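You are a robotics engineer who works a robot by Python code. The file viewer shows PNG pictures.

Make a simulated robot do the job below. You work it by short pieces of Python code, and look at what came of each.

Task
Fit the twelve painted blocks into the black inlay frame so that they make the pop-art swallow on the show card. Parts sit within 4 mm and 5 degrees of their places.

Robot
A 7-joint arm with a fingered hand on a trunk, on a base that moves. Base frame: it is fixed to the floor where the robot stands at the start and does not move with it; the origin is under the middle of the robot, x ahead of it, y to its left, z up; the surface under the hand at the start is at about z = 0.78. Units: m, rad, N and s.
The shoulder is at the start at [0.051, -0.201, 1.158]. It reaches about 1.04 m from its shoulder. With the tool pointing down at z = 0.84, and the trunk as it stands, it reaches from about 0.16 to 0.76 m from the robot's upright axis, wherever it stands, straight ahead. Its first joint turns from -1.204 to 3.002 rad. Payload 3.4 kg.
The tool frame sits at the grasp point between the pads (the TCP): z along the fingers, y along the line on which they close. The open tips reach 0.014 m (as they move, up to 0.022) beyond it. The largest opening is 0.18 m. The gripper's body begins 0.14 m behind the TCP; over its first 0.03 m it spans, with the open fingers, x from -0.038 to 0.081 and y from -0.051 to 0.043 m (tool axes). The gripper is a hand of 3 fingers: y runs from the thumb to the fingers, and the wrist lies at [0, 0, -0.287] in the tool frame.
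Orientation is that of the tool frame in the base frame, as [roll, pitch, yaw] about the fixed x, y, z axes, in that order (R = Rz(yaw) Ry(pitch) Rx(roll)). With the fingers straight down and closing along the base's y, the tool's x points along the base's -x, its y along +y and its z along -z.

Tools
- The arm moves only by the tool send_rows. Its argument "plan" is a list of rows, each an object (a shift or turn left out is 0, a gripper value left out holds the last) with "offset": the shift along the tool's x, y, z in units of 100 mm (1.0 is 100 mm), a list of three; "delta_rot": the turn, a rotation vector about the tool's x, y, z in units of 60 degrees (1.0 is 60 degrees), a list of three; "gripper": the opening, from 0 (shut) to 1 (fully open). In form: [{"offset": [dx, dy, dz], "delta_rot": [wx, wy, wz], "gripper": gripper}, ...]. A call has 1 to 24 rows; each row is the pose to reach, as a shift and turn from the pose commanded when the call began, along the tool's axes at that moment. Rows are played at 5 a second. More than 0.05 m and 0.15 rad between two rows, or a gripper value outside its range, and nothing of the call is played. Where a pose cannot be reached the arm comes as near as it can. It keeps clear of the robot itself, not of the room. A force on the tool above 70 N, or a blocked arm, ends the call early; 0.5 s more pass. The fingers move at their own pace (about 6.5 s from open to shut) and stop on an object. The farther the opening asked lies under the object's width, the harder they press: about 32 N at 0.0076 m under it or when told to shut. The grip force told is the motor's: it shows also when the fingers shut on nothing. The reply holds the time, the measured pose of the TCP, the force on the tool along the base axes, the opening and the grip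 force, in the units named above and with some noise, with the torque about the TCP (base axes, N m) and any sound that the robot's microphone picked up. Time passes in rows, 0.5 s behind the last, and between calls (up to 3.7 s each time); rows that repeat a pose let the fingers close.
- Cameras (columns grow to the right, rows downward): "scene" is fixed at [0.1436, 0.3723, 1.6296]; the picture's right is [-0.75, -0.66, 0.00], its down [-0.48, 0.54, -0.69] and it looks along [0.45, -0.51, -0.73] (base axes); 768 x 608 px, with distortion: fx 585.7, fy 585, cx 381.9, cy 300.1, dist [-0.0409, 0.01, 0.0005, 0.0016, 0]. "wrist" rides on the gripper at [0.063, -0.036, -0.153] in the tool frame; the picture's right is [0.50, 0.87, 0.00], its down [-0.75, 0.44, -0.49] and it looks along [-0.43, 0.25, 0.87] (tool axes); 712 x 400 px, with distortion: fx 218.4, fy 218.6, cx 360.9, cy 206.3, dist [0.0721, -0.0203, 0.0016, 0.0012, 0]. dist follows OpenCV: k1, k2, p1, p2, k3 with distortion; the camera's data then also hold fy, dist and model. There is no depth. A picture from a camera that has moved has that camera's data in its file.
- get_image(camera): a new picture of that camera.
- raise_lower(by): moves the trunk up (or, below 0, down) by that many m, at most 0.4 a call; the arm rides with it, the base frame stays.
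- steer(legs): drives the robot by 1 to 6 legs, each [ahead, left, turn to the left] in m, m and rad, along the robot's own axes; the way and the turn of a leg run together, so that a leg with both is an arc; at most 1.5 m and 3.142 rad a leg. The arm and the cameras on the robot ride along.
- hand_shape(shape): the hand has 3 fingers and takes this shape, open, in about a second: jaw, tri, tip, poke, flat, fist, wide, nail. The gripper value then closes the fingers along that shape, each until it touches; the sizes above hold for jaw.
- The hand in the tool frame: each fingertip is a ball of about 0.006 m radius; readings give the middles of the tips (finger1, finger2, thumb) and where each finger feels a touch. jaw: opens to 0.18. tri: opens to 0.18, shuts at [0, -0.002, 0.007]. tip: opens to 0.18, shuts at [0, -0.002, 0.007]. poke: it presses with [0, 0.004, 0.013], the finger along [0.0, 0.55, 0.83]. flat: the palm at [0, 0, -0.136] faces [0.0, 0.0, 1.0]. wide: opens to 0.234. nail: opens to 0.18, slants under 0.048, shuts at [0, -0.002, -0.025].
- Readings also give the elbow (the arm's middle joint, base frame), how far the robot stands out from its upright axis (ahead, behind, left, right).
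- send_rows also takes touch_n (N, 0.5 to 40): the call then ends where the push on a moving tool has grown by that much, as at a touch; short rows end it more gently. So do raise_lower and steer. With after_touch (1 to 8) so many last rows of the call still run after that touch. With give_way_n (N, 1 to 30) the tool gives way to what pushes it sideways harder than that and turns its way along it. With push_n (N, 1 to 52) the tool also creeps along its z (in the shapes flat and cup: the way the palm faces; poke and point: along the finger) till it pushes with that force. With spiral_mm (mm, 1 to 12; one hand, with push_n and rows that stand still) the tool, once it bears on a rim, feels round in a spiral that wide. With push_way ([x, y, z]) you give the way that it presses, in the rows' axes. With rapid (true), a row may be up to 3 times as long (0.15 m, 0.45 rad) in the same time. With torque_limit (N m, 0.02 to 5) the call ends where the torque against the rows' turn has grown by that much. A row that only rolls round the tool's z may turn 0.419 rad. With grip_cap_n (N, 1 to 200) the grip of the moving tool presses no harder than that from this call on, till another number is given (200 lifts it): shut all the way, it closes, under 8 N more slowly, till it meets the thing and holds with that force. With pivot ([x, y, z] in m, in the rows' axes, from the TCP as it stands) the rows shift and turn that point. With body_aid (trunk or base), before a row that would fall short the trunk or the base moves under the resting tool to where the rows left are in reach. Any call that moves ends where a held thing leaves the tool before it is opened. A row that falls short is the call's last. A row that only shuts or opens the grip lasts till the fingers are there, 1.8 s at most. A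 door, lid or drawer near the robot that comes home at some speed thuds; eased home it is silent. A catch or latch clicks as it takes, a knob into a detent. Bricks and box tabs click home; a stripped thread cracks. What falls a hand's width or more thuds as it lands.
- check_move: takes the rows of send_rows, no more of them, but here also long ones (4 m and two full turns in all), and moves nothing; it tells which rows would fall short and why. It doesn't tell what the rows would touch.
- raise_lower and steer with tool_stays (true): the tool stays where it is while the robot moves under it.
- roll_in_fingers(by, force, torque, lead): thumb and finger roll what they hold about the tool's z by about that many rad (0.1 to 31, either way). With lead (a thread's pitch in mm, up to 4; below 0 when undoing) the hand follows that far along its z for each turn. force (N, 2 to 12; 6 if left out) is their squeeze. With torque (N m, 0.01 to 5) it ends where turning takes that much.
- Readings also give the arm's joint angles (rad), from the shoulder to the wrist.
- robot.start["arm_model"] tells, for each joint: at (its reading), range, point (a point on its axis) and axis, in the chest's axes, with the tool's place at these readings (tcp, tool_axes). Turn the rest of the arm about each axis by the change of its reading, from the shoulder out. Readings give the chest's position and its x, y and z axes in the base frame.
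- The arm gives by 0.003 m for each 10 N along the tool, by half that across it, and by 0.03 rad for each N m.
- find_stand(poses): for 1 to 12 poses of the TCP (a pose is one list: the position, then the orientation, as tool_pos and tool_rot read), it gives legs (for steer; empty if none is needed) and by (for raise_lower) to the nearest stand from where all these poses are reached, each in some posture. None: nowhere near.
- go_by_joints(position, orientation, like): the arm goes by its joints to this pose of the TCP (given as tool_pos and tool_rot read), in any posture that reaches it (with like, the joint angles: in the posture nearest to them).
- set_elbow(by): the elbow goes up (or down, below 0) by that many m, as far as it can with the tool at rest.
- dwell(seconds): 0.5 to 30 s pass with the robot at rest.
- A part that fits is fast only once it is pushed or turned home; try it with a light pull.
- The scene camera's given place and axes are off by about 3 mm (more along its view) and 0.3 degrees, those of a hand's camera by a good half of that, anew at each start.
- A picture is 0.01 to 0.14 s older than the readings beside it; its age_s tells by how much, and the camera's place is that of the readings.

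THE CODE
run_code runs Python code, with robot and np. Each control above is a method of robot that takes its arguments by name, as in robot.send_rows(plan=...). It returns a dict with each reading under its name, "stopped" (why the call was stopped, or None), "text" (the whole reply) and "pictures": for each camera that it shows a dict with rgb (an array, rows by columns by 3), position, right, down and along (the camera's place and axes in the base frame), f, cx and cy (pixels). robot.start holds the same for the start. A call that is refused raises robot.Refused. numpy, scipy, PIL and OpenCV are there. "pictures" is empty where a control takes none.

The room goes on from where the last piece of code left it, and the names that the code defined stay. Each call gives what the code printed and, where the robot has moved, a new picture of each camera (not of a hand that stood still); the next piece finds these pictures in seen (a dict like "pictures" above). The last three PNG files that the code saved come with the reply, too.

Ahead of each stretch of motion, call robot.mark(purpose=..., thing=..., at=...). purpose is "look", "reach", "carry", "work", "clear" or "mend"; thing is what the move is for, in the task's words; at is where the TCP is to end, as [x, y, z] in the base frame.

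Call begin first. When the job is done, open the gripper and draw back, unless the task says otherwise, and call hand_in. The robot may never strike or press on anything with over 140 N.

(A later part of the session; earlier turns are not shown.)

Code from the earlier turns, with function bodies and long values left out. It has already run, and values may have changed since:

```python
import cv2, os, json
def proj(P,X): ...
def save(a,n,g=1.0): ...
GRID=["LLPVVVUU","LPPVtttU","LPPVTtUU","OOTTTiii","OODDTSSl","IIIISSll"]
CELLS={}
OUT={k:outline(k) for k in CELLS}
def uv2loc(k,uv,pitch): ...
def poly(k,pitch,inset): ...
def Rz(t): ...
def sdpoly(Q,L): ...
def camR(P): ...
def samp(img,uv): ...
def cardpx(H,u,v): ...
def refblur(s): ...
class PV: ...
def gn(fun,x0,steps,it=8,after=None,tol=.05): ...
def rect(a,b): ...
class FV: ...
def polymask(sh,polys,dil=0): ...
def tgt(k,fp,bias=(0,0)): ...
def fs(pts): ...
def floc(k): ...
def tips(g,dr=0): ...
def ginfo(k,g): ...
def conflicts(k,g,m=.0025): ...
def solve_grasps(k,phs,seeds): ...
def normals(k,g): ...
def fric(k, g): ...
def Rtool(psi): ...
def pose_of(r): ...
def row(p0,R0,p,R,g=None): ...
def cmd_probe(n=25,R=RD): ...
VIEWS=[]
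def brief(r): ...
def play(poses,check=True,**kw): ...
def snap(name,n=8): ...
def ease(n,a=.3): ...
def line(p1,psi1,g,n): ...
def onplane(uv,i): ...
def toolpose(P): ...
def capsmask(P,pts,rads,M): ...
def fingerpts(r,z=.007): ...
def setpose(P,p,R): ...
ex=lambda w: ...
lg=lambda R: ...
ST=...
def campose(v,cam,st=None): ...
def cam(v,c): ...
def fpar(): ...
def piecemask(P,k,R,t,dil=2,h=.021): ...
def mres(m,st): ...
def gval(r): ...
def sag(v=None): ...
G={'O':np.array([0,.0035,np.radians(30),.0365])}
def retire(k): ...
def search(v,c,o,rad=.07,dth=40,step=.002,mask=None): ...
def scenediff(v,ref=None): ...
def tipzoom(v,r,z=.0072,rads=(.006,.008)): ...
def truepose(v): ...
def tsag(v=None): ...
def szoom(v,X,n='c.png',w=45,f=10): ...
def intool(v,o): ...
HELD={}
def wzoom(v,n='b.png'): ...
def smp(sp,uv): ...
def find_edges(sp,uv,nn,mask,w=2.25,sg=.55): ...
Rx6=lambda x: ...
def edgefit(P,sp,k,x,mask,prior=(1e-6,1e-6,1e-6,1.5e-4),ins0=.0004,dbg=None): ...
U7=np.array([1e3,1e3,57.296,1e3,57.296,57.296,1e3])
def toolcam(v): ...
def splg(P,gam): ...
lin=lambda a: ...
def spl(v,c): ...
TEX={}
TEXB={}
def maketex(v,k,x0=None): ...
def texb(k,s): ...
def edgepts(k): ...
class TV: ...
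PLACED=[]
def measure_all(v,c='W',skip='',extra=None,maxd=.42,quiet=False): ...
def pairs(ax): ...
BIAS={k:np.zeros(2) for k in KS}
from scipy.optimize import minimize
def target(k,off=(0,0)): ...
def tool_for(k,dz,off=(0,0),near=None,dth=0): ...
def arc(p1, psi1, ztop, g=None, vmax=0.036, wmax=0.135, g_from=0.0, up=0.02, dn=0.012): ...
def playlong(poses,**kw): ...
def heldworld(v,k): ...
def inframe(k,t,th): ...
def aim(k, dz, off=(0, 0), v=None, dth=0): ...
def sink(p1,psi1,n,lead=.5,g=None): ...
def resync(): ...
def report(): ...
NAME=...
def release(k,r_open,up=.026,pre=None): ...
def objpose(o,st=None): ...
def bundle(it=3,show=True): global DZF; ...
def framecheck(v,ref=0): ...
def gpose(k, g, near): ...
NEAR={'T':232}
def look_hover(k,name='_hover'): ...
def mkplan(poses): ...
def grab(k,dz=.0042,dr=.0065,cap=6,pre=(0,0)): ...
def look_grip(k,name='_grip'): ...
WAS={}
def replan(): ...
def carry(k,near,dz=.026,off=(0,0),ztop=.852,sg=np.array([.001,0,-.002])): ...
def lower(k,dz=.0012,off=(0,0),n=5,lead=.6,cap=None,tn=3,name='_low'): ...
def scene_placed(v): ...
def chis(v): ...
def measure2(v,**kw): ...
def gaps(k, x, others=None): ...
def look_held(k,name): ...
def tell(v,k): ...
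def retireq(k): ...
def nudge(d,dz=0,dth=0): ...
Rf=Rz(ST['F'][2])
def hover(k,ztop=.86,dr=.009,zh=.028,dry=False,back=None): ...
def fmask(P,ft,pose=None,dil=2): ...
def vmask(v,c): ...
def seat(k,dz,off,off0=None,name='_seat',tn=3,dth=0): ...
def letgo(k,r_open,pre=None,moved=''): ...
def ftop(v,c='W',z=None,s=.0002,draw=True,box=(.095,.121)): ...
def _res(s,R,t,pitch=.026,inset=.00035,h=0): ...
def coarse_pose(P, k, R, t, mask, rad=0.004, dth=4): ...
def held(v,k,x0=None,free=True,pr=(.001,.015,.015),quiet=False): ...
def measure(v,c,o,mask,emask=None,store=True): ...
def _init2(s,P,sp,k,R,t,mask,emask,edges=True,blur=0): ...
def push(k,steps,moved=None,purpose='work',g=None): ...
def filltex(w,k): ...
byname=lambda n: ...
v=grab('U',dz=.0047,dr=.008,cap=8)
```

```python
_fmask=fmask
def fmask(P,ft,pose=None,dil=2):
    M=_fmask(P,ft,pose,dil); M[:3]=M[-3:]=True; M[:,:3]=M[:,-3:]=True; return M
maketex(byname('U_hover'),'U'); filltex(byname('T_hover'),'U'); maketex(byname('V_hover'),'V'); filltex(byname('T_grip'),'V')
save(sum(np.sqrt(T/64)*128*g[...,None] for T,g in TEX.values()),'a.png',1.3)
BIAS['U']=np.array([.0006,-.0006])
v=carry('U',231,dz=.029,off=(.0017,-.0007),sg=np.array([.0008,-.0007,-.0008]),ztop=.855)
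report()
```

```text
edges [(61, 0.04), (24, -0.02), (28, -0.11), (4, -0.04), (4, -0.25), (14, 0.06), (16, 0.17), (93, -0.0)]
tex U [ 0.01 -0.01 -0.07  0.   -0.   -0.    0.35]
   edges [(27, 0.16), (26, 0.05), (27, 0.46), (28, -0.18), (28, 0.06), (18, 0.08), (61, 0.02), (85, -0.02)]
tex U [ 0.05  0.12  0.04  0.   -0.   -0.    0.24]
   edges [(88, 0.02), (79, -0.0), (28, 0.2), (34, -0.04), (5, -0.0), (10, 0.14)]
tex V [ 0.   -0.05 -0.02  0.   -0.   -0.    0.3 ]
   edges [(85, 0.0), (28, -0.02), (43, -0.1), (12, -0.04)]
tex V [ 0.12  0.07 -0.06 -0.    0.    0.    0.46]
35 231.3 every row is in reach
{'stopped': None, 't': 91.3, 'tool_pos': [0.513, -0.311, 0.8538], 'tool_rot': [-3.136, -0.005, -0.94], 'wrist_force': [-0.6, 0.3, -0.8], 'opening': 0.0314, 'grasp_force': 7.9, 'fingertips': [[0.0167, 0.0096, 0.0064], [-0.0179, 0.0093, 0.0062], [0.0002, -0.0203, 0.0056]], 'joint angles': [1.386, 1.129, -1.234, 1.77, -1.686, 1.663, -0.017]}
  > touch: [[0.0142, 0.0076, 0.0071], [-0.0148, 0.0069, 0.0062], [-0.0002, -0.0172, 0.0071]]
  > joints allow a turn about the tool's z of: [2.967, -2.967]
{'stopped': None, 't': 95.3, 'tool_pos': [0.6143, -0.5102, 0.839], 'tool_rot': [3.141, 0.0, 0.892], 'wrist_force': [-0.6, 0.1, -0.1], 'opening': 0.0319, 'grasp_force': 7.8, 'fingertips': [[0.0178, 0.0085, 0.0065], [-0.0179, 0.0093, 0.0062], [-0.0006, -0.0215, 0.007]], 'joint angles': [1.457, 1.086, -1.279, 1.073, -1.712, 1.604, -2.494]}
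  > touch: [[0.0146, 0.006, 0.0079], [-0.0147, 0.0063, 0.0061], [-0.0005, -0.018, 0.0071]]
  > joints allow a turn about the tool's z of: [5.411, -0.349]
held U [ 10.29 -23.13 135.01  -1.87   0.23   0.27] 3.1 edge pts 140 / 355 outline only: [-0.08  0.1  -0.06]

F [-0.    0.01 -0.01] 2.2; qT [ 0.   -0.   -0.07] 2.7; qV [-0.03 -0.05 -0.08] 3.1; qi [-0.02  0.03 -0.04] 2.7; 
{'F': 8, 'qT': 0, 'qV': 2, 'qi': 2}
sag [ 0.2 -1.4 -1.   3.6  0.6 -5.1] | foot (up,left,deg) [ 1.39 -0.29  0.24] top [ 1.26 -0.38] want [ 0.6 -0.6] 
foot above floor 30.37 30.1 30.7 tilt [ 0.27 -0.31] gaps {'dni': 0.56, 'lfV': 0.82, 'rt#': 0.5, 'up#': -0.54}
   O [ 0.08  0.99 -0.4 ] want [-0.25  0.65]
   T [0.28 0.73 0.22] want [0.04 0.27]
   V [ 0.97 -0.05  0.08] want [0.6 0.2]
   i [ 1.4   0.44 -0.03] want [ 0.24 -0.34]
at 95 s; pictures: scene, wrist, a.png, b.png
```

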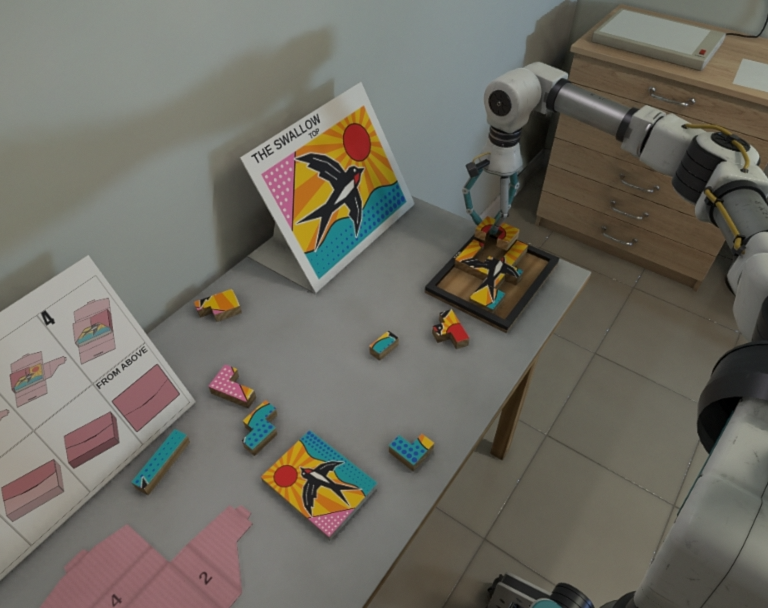

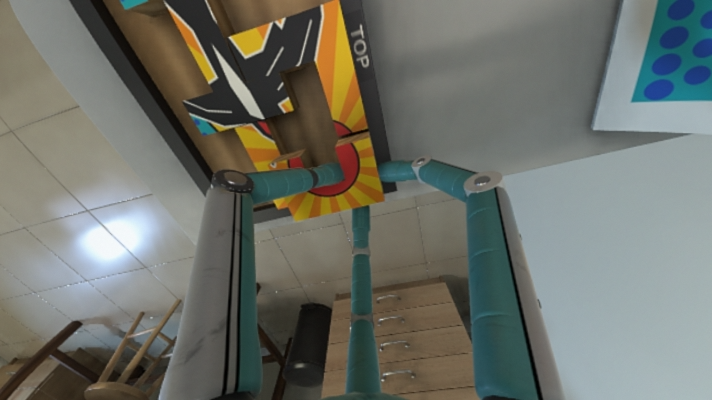

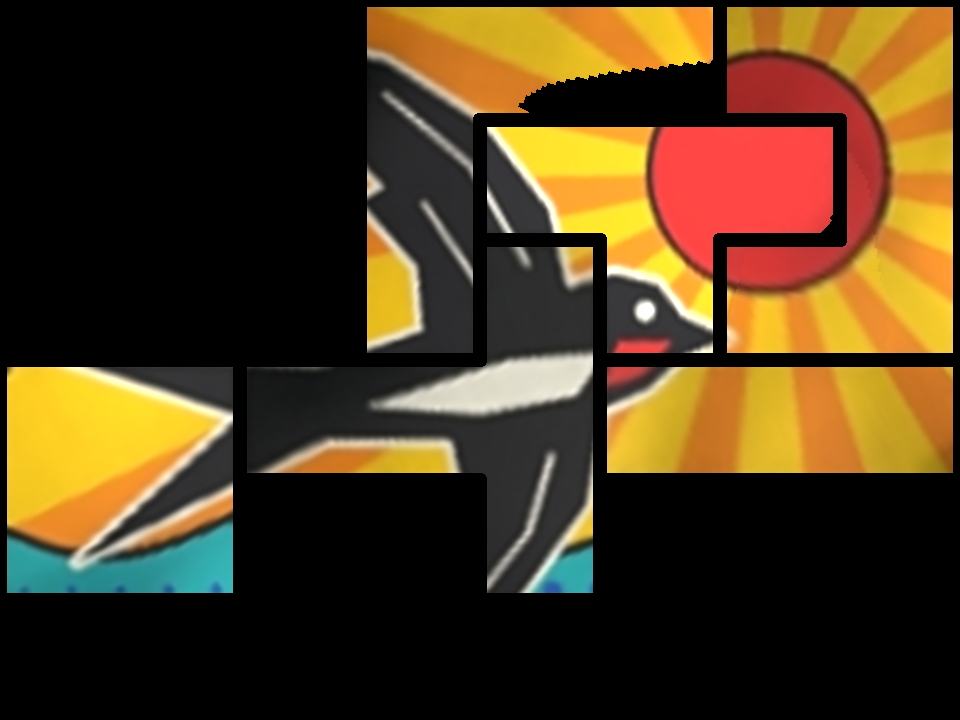

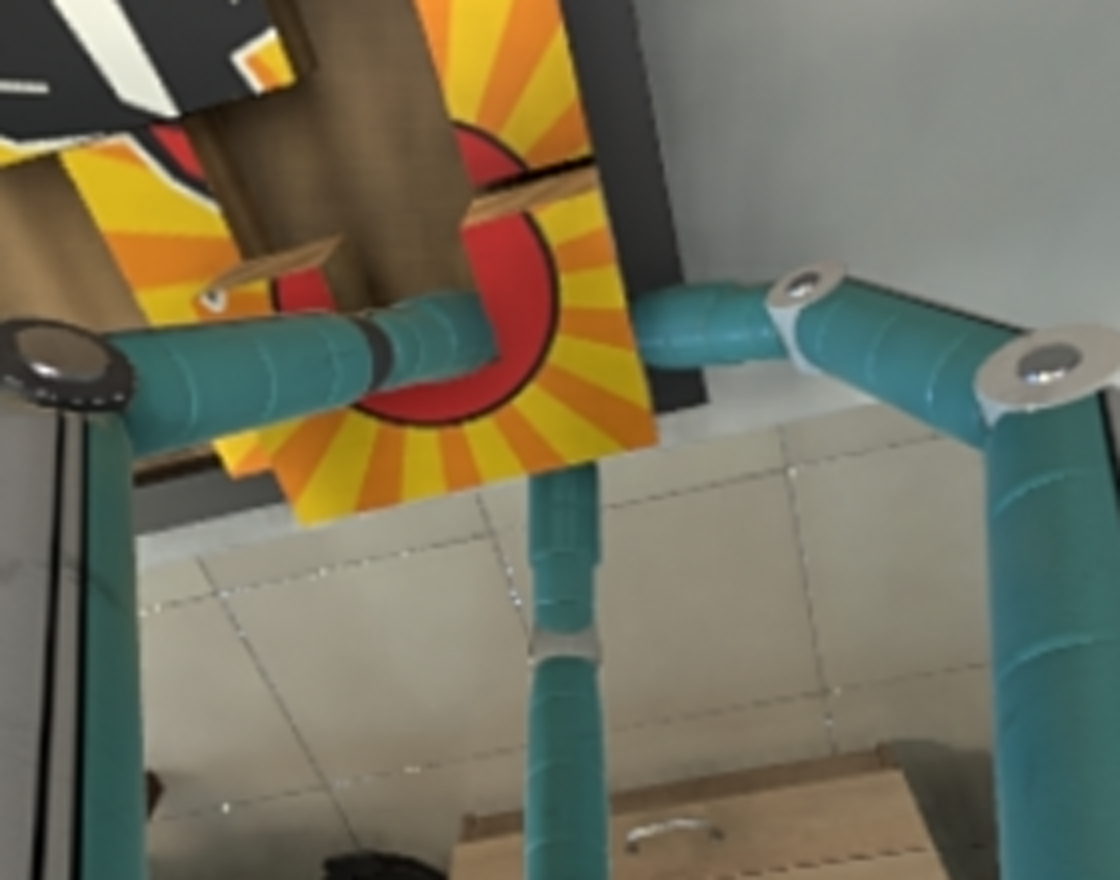

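```python
v=lower('U',dz=.014,off=(.0012,-.0002),n=4,lead=.4)
```

```text
{'stopped': None, 't': 96.7, 'tool_pos': [0.6148, -0.511, 0.8225], 'tool_rot': [3.141, 0.0, 0.892], 'wrist_force': [0.6, 0.0, -1.0], 'opening': 0.032, 'grasp_force': 8.0, 'fingertips': [[0.0178, 0.0085, 0.0065], [-0.0179, 0.0093, 0.0062], [-0.0006, -0.0215, 0.007]], 'joint angles': [1.431, 1.08, -1.281, 1.061, -1.71, 1.574, -2.499]}
  > touch: [[0.0152, 0.0061, 0.0068], [-0.015, 0.0059, 0.0058], [-0.0004, -0.0175, 0.0064]]
  > joints allow a turn about the tool's z of: [5.411, -0.349]
held U [ 10.3  -23.07 134.98  -1.82   0.55   0.09] 3.3 edge pts 153 / 355 outline only: [-0.04  0.09 -0.02]

F [ 0.12  0.06 -0.04] 2.2; qT [ 0.   -0.   -0.06] 2.9; qV [-0.05 -0.07 -0.1 ] 3.5; qi [-0.03  0.02 -0.02] 3.2; 
{'F': 7, 'qT': 0, 'qV': 2, 'qi': 2}
sag [ 0.5 -1.5 -1.3  3.6  0.  -1.3] | foot (up,left,deg) [ 2.2  -1.34  0.19] top [ 2.02 -1.29] want [ 0.6 -0.6] 
foot above floor 13.65 13.3 14.0 tilt [-0.07 -0.48] gaps {'dni': 1.41, 'lfV': 1.9, 'rt#': -0.52, 'up#': -1.33}
at 97 s; pictures: scene, wrist, b.png
```

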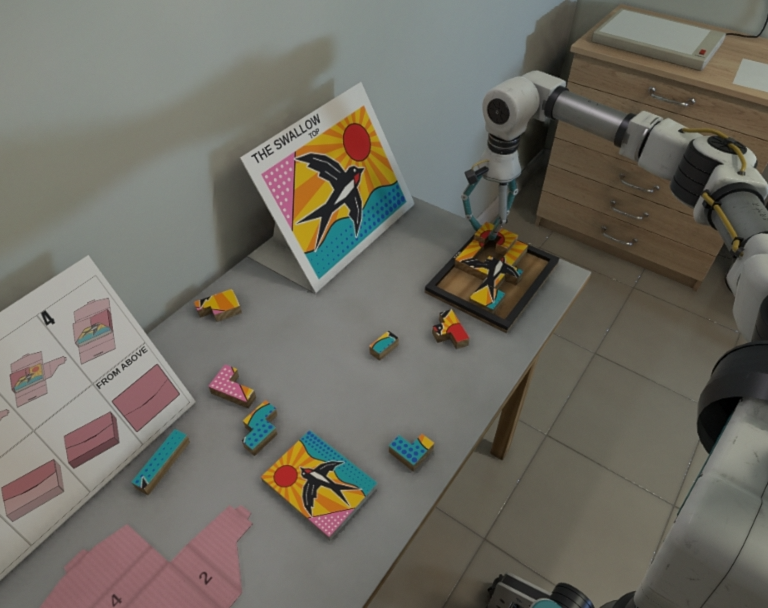

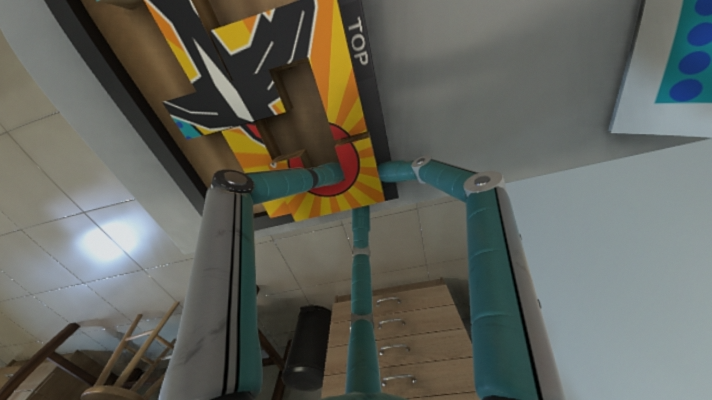

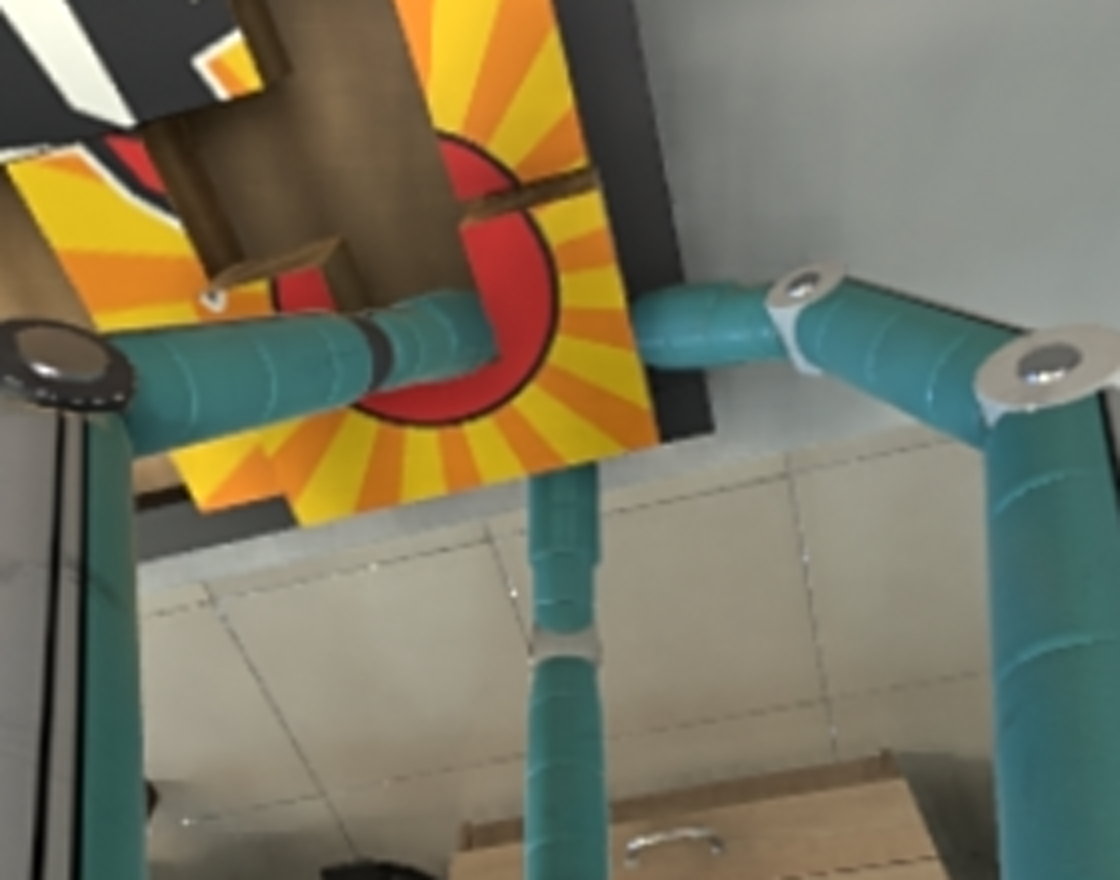

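```python
retireq('i')
v=seat('U',.0054,(-.0008,.0004)); report()
```

```text
{'stopped': None, 't': 98.0, 'tool_pos': [0.6133, -0.509, 0.8143], 'tool_rot': [3.141, 0.0, 0.892], 'wrist_force': [0.2, 0.1, -1.0], 'opening': 0.032, 'grasp_force': 8.0, 'fingertips': [[0.0178, 0.0085, 0.0065], [-0.0179, 0.0093, 0.0062], [-0.0006, -0.0215, 0.007]], 'joint angles': [1.415, 1.084, -1.283, 1.07, -1.709, 1.559, -2.492]}
  > touch: [[0.0145, 0.0056, 0.0066], [-0.015, 0.0065, 0.0058], [0.0, -0.0178, 0.0072]]
  > joints allow a turn about the tool's z of: [5.411, -0.349]
held U [ 10.45 -22.98 134.69  -1.91   0.12  -0.09] 3.2 edge pts 150 / 355 outline only: [-0.    0.06 -0.03]

F [ 0.09 -0.04 -0.  ] 2.3; qT [ 0.01 -0.   -0.05] 2.9; qV [-0.02 -0.03 -0.1 ] 3.7; qi [0.   0.01 0.  ] 3.2; 
{'F': 7, 'qT': 1, 'qV': 3, 'qi': 1}
sag [ 1.  -0.6 -1.6  3.2  0.9  2.7] | foot (up,left,deg) [ 0.11  0.47 -0.07] top [0.11 0.46] want [ 0.6 -0.6] 
foot above floor 5.05 5.0 5.1 tilt [0.04 0.01] gaps {'dni': -0.03, 'lfV': 0.25, 'rt#': 1.38, 'up#': 0.81}
   O [ 0.09  1.   -0.4 ] want [-0.25  0.65]
   T [0.28 0.73 0.22] want [0.04 0.27]
   V [ 0.96 -0.    0.11] want [0.6 0.2]
   i [0.68 0.72 0.2 ] want [ 0.24 -0.34]
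at 98 s; pictures: scene, wrist, b.png
```

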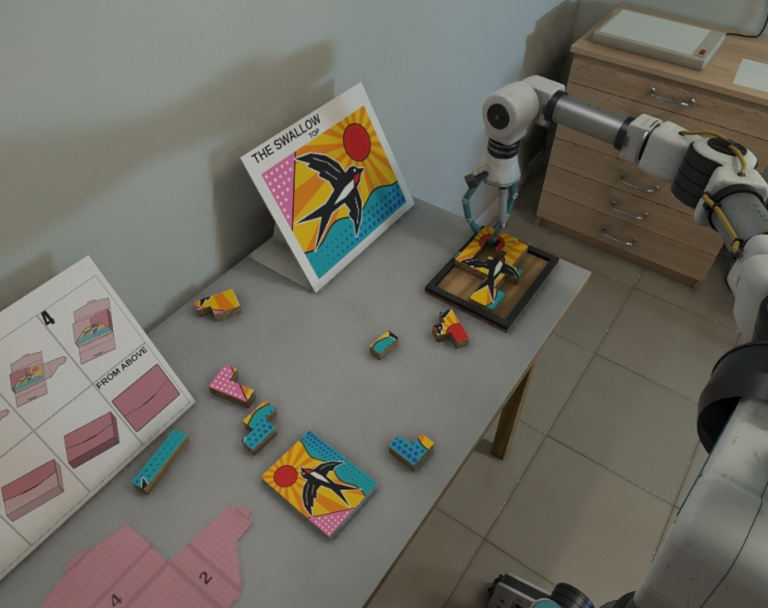

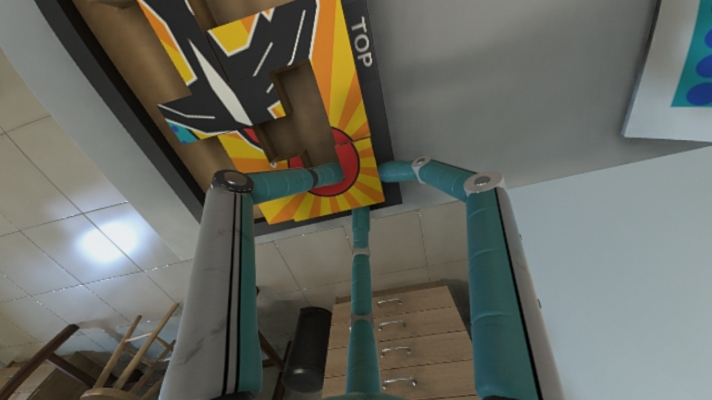

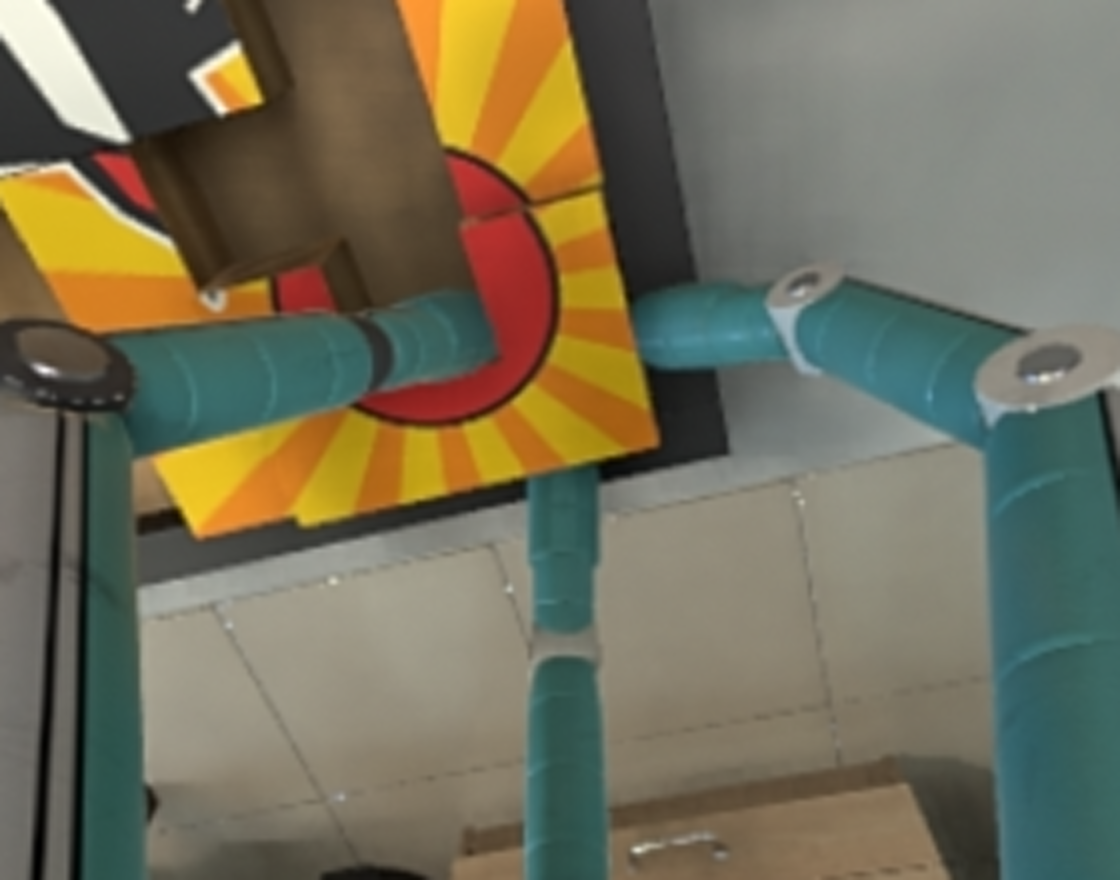

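```python
v=letgo('U',.0255,pre=nudge((.0008,-.0014),.0001,0))
```

```text
{'stopped': None, 't': 99.0, 'tool_pos': [0.6146, -0.5104, 0.8153], 'tool_rot': [3.141, 0.0, 0.892], 'wrist_force': [0.0, 0.4, 0.6], 'opening': 0.0371, 'grasp_force': 0.1, 'fingertips': [[0.0195, 0.0097, 0.0065], [-0.0206, 0.0104, 0.0062], [-0.0003, -0.0242, 0.0072]], 'joint angles': [1.415, 1.084, -1.283, 1.065, -1.709, 1.559, -2.498]}
  > joints allow a turn about the tool's z of: [5.411, -0.349]

F [0.1  0.06 0.05] 2.4; qT [ 0.04  0.01 -0.03] 2.8; qV [ 0.06  0.02 -0.05] 3.7; qi [-0.08  0.   -0.11] 3.0; qU [0.01 0.01 0.05] 2.9; 
{'F': 4, 'qT': 1, 'qV': 2, 'qi': 3, 'qU': 1}
   O [ 0.09  1.   -0.4 ] want [-0.25  0.65]
   T [0.3  0.72 0.22] want [0.04 0.27]
   V [ 0.98 -0.01  0.11] want [0.6 0.2]
   i [0.56 0.71 0.05] want [ 0.24 -0.34]
   U [ 0.71 -1.07 -0.1 ] want [ 0.6 -0.6]
at 99 s; pictures: scene, wrist, b.png
```

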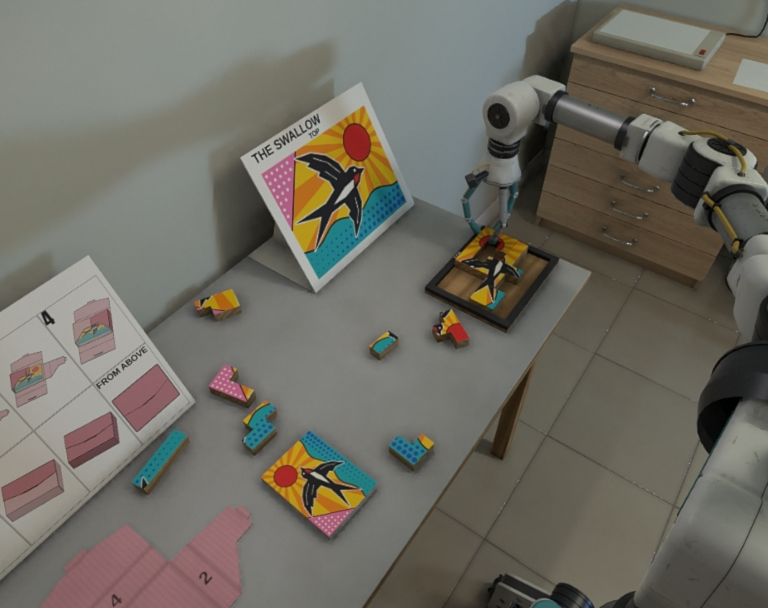

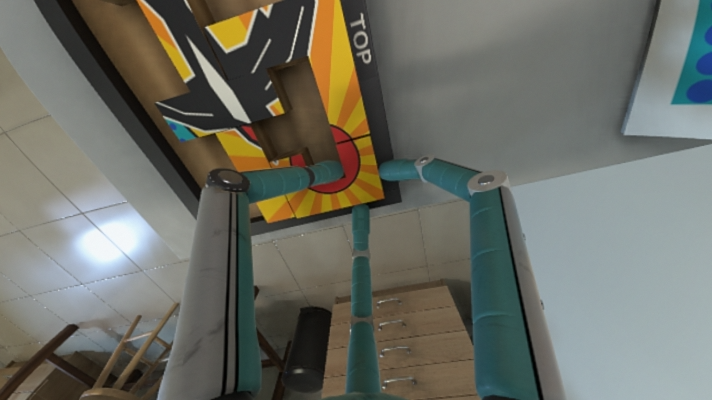

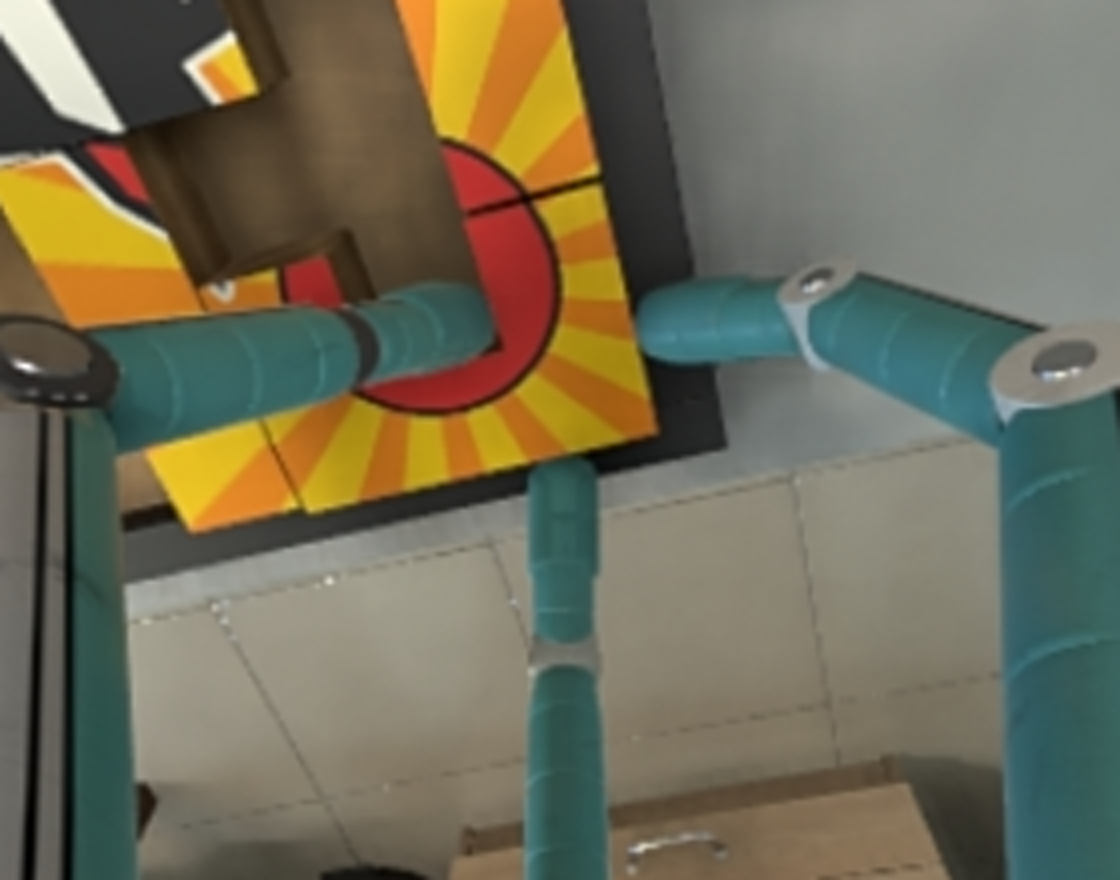

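```python
G['t']=np.array([0.,0,0,.0235]); NEAR['t']=-28
v=hover('t',dr=.009)
scene_placed(v)
```

```text
43 -27.8 every row is in reach
{'stopped': None, 't': 103.9, 'tool_pos': [0.5665, -0.3815, 0.8599], 'tool_rot': [3.141, -0.003, -1.376], 'wrist_force': [1.1, 0.9, 0.4], 'opening': 0.0516, 'grasp_force': 0.1, 'fingertips': [[0.028, 0.016, 0.0083], [-0.0279, 0.016, 0.0072], [0.0001, -0.0331, 0.0093]], 'joint angles': [1.412, 1.112, -1.216, 1.506, -1.703, 1.679, 0.173]}
  > joints allow a turn about the tool's z of: [2.793, -3.142]
{'stopped': None, 't': 108.7, 'tool_pos': [0.5193, -0.2489, 0.8271], 'tool_rot': [-3.138, -0.002, 2.66], 'wrist_force': [0.5, -1.3, -0.9], 'opening': 0.0516, 'grasp_force': 0.1, 'fingertips': [[0.028, 0.016, 0.0083], [-0.0279, 0.016, 0.0072], [0.0001, -0.0331, 0.0093]], 'joint angles': [1.302, 0.988, -1.18, 1.772, -1.761, 1.686, 2.786]}
  > joints allow a turn about the tool's z of: [0.175, -5.76]
search 41.9 [-2.  0.  4.]
F [-0.23 -0.11  0.02] 2.7; pt [-0.38 -0.42  0.01] 3.3; pD [-0.65 -0.46  0.1 ] 1.7; qO [-0.25 -0.18  0.29] 2.4; qT [-0.45  0.21 -0.03] 2.5; qi [-0.47  0.1  -0.08] 4.4; qU [-0.64  0.08  0.2 ] 4.3; 
   edges [(44, -0.02), (21, 0.1), (23, -0.08), (27, -0.02), (23, 0.2), (7, -0.12), (28, -0.02), (23, 0.24)]
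tex t [ 0.1  -0.03  0.05  0.    0.   -0.    0.29]

sag [ 1.   0.1 -1.1 -1.8  4.7  2.8]
at 109 s; pictures: scene, wrist, a.png, b.png
```

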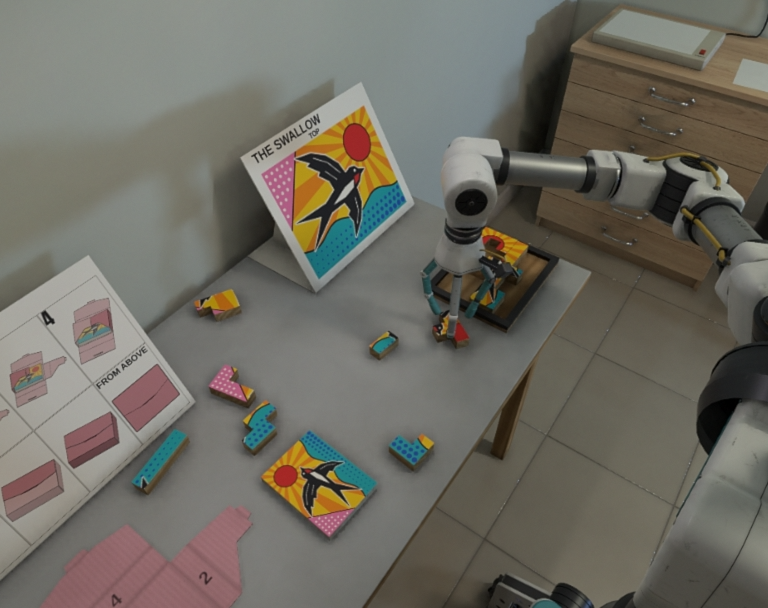

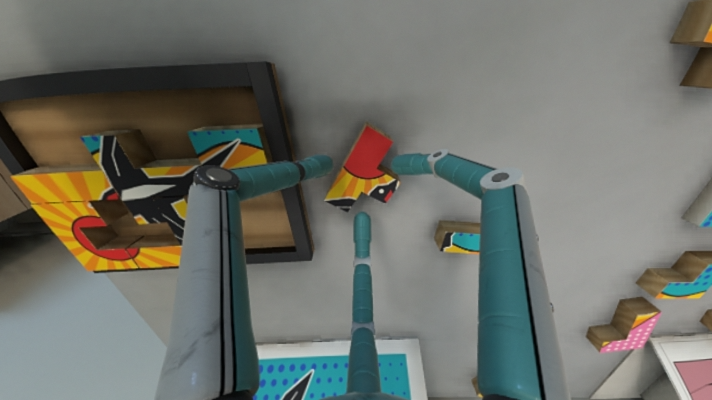

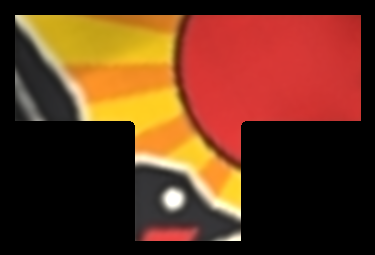

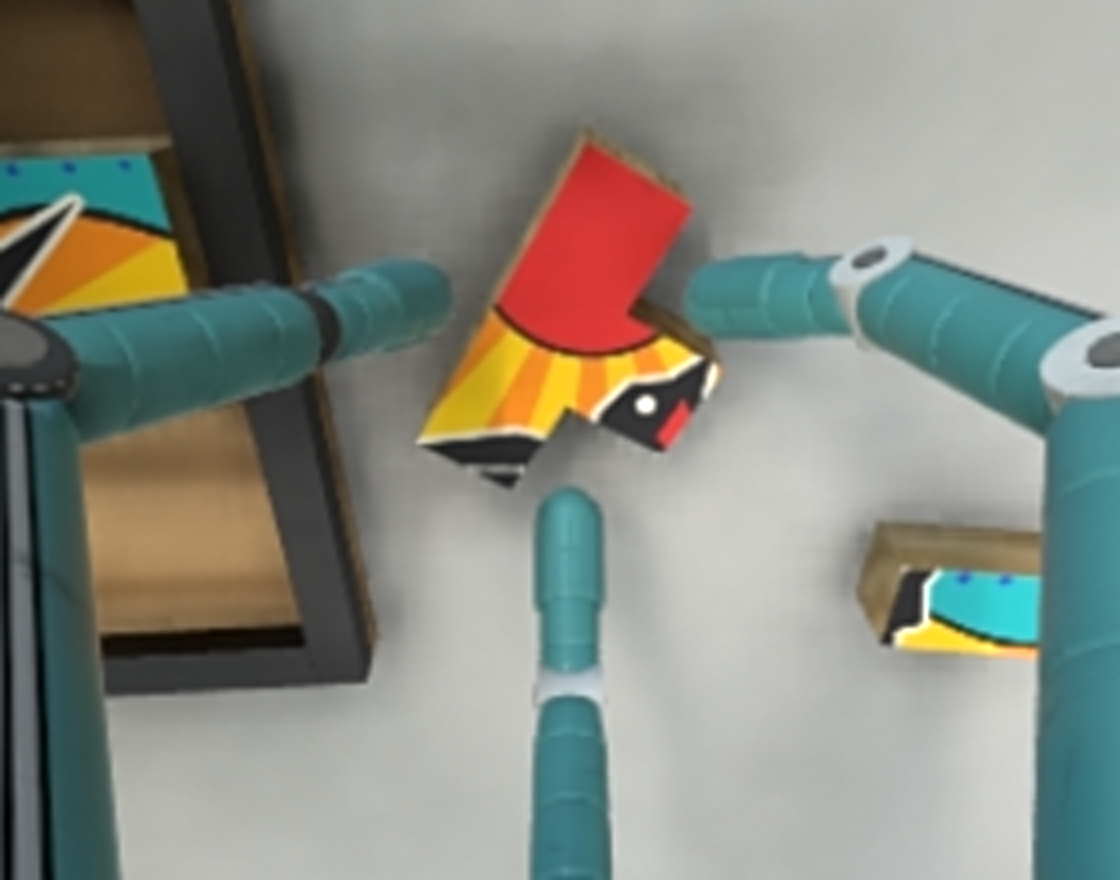

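```python
def best_spot(k):
    f=lambda x:sum(np.exp(-g/.25) for g in gaps_raw(k,np.array([x[0]*1e-3,x[1]*1e-3,np.radians(x[2])])))
    x=minimize(f,np.r_[BIAS[k]*1e3,0],method='Nelder-Mead').x; print('best',k,x.round(2),gaps(k,x/U7[:3])); return x/U7[:3]
def gaps_raw(k,x):
    X={j:inframe(j,ST['q'+j],ST['q'+j][2]) for j in PLACED if j!=k}; o=[]
    disp=lambda j,x,p:x[:2]+x[2]*np.array([-(p-floc(j))[1],(p-floc(j))[0]])
    for c,r in CELLS[k]:
        for dc,dr in ((0,-1),(0,1),(-1,0),(1,0)):
            j=GRID[r+dr][c+dc] if 0<=r+dr<6 and 0<=c+dc<8 else '#'; n=np.array([-dr,-dc])
            if j==k or (j!='#' and j not in X): continue
            for s in (-.5,.5):
                p=np.array([3-(r+.5+dr/2+s*abs(dc)),4-(c+.5+dc/2+s*abs(dr))])*.026
                o.append(1e3*((.00095 if j=='#' else .0007+disp(j,X[j],p)@n)-disp(k,x,p)@n))
    return o
v=grab('t',dz=.005,dr=.009,pre=(-.001,0),cap=8)
BIAS['t']=best_spot('t')[:2]
def gripok(v): return v['r']['grasp_force']>4 and '-,' not in [l for l in v['r']['text'].split('\n') if l.startswith('touch')][0].replace('-]','-,')
if gripok(v) and np.abs(HELD['t'][:2]-WAS['t'][:2]).max()<.004:
    v=carry('t',96,dz=.0255,sg=np.array([.0008,-.0007,-.0008]),ztop=.853)
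```

```text
{'stopped': None, 't': 111.1, 'tool_pos': [0.5172, -0.2483, 0.8024], 'tool_rot': [-3.141, -0.002, 2.65], 'wrist_force': [1.4, -0.5, -0.1], 'opening': 0.0325, 'grasp_force': 7.6, 'fingertips': [[0.0174, 0.0102, 0.0064], [-0.0181, 0.0112, 0.0061], [0.0001, -0.0217, 0.0073]], 'joint angles': [1.286, 0.99, -1.22, 1.765, -1.777, 1.634, 2.793]}
  > touch: [[0.0156, 0.0091, 0.0069], [-0.0144, 0.0089, 0.0073], [-0.0004, -0.0184, 0.0067]]
  > joints allow a turn about the tool's z of: [0.175, -5.76]

sag [ 0.6  0.4 -1.8 -0.3  4.1 -3. ]
was  t [  0.51  -0.08 -89.67  -4.34   0.13  -0.2 ]
held t [  0.05   0.57 -89.79  -3.04   0.49   0.01] 2.7 edge pts 98 / 289 outline only: [ 0.01  0.17 -0.01]
held t [  0.6    1.02 -89.93  -4.34   0.13  -0.2 ] 2.7 edge pts 99 / 289 outline only: [-0.06  0.11  0.09]
best t [ 0.63 -0.47 -0.07] {'dnT': 0.98, 'dnU': 0.7, 'dni': 0.85, 'lfT': 1.94, 'lfV': 1.15, 'rtU': 1.3, 'upU': 0.65, 'upV': 0.95}
22 95.7 every row is in reach
{'stopped': None, 't': 115.9, 'tool_pos': [0.5793, -0.4648, 0.8367], 'tool_rot': [-3.14, 0.001, -1.473], 'wrist_force': [-0.4, -0.3, 0.3], 'opening': 0.033, 'grasp_force': 8.2, 'fingertips': [[0.0172, 0.0096, 0.0062], [-0.0173, 0.0104, 0.0063], [0.0001, -0.0228, 0.007]], 'joint angles': [1.384, 1.159, -1.223, 1.319, -1.709, 1.614, 0.04]}
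  > touch: [[0.0152, 0.0074, 0.007], [-0.0167, 0.0073, 0.0057], [0.0003, -0.0203, 0.0073]]
  > joints allow a turn about the tool's z of: [2.967, -2.967]
held t [  0.17  -0.98 -90.44  -2.55   1.25   0.15] 3.1 edge pts 80 / 289 outline only: [0.07 0.11 0.1 ]

F [ 0.08 -0.04 -0.05] 3.7; qT [-0.01  0.14  0.08] 2.3; qU [-0.02 -0.03 -0.05] 3.2; 
{'F': 2, 'qT': 3, 'qU': 4}
sag [ 0.6 -1.  -1.2 -0.7 -2.1 -3.1] | foot (up,left,deg) [ 1.97 -1.22 -0.68] top [ 2.4  -1.15] want [ 0.63 -0.47] 
foot above floor 26.91 26.4 27.6 tilt [-0.31  1.11] gaps {'dnT': 2.47, 'dnU': 1.66, 'dni': 2.06, 'lfT': 2.39, 'lfV': 1.87, 'rtU': 0.31, 'upU': -0.58, 'upV': -0.82}
at 116 s; pictures: scene, wrist, b.png
```

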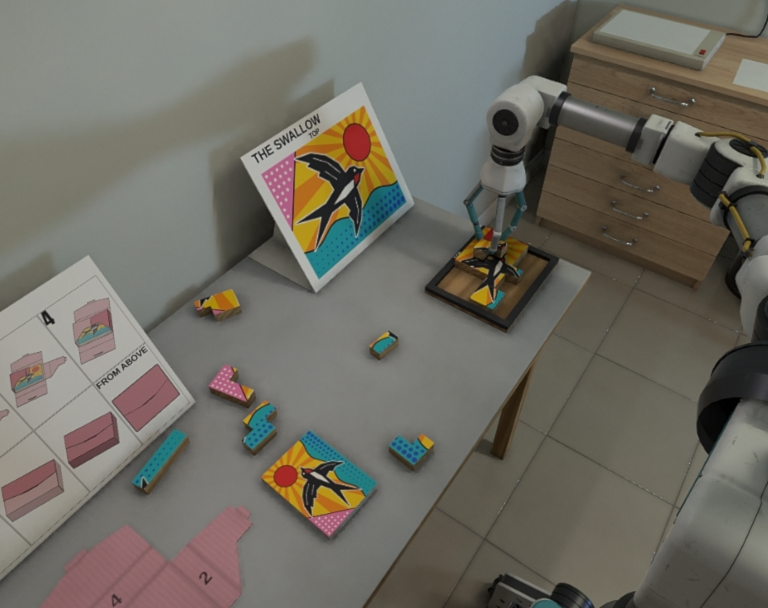

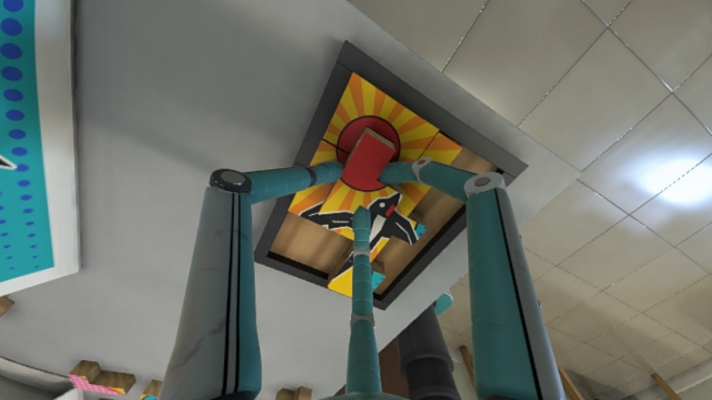

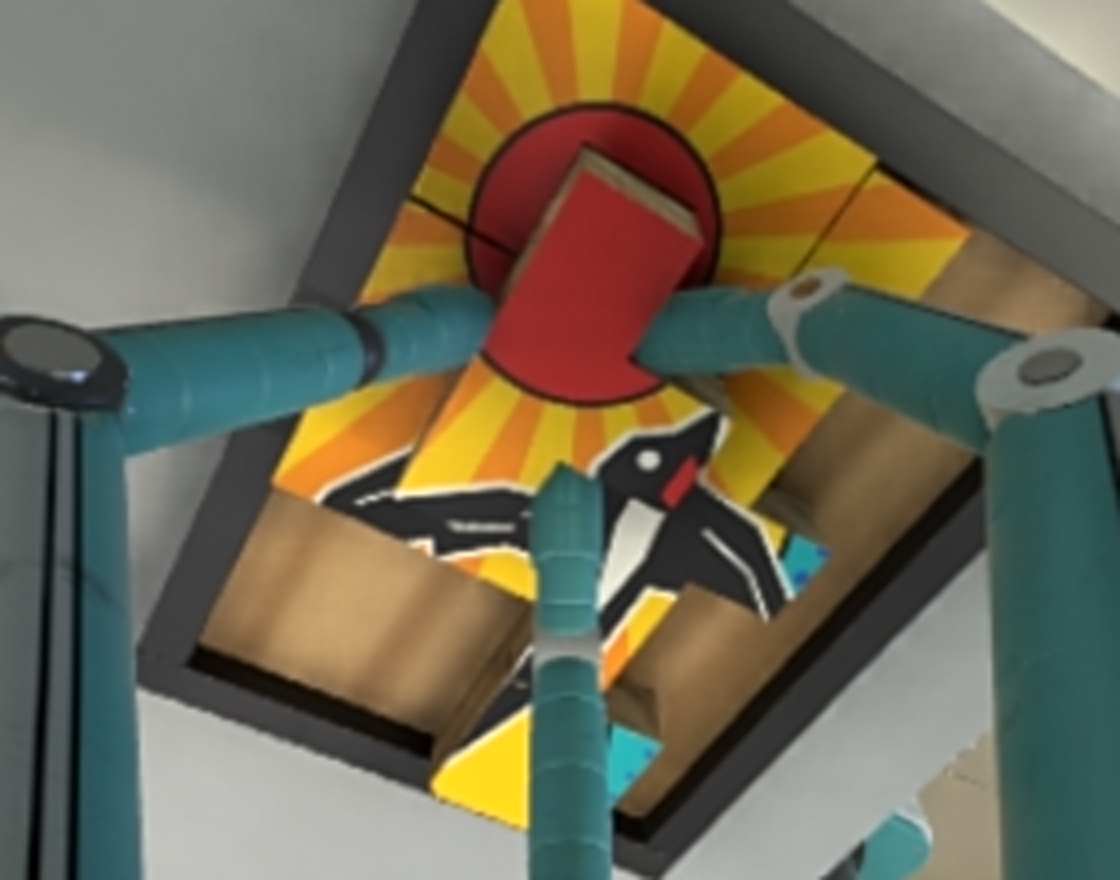

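```python
def overlay(v,k,box=(300,110,420,240),f=10,n='c.png'):
    P=cam(v,'W'); a=cv2.resize(P['rgb'][box[1]:box[3],box[0]:box[2]],None,fx=f,fy=f,interpolation=cv2.INTER_CUBIC)*1.6; t,R=heldworld(v,k); L=np.c_[poly(k,.026,.00035),np.zeros(len(OUT[k]))]
    for dz,col in ((0,(0,255,0)),(.022,(0,0,255))):
        for q in (proj(P,(L-[0,0,dz])@R.T+t)-box[:2]+.5)*f-.5: cv2.circle(a,tuple(np.int32(np.round(q))),2,col,-1)
    save(a,n)
v=lower('t',dz=.0233,n=2,lead=.5,off=(-.0001,0)); overlay(v,'t')
```

```text
{'stopped': None, 't': 116.8, 'tool_pos': [0.5783, -0.4642, 0.8336], 'tool_rot': [3.142, 0.002, -1.458], 'wrist_force': [0.7, 0.0, -0.7], 'opening': 0.0325, 'grasp_force': 8.2, 'fingertips': [[0.0171, 0.0099, 0.0077], [-0.0173, 0.0104, 0.0063], [0.0001, -0.0228, 0.007]], 'joint angles': [1.377, 1.161, -1.225, 1.323, -1.707, 1.607, 0.028]}
  > touch: [[0.0157, 0.0063, 0.0075], [-0.0171, 0.0072, 0.0056], [0.0002, -0.0206, 0.007]]
  > joints allow a turn about the tool's z of: [2.967, -2.967]
held t [ -0.23  -0.95 -90.16  -2.25   0.74  -0.23] 3.1 edge pts 85 / 289 outline only: [0.09 0.05 0.01]

F [0.04 0.05 0.01] 3.7; qT [-0.02  0.08  0.06] 2.4; qU [-0.05  0.04 -0.02] 3.2; 
{'F': 3, 'qT': 1, 'qU': 5}
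sag [ 0.6 -1.3 -1.2  0.5 -1.6 -0.4] | foot (up,left,deg) [ 0.69 -0.96  0.44] top [ 0.94 -1.05] want [ 0.63 -0.47] 
foot above floor 23.56 23.2 24.0 tilt [0.17 0.67] gaps {'dnT': 0.84, 'dnU': 1.0, 'dni': 0.83, 'lfT': 2.69, 'lfV': 1.59, 'rtU': 0.55, 'upU': 0.21, 'upV': 0.87}
at 117 s; pictures: scene, wrist, b.png, c.png
```

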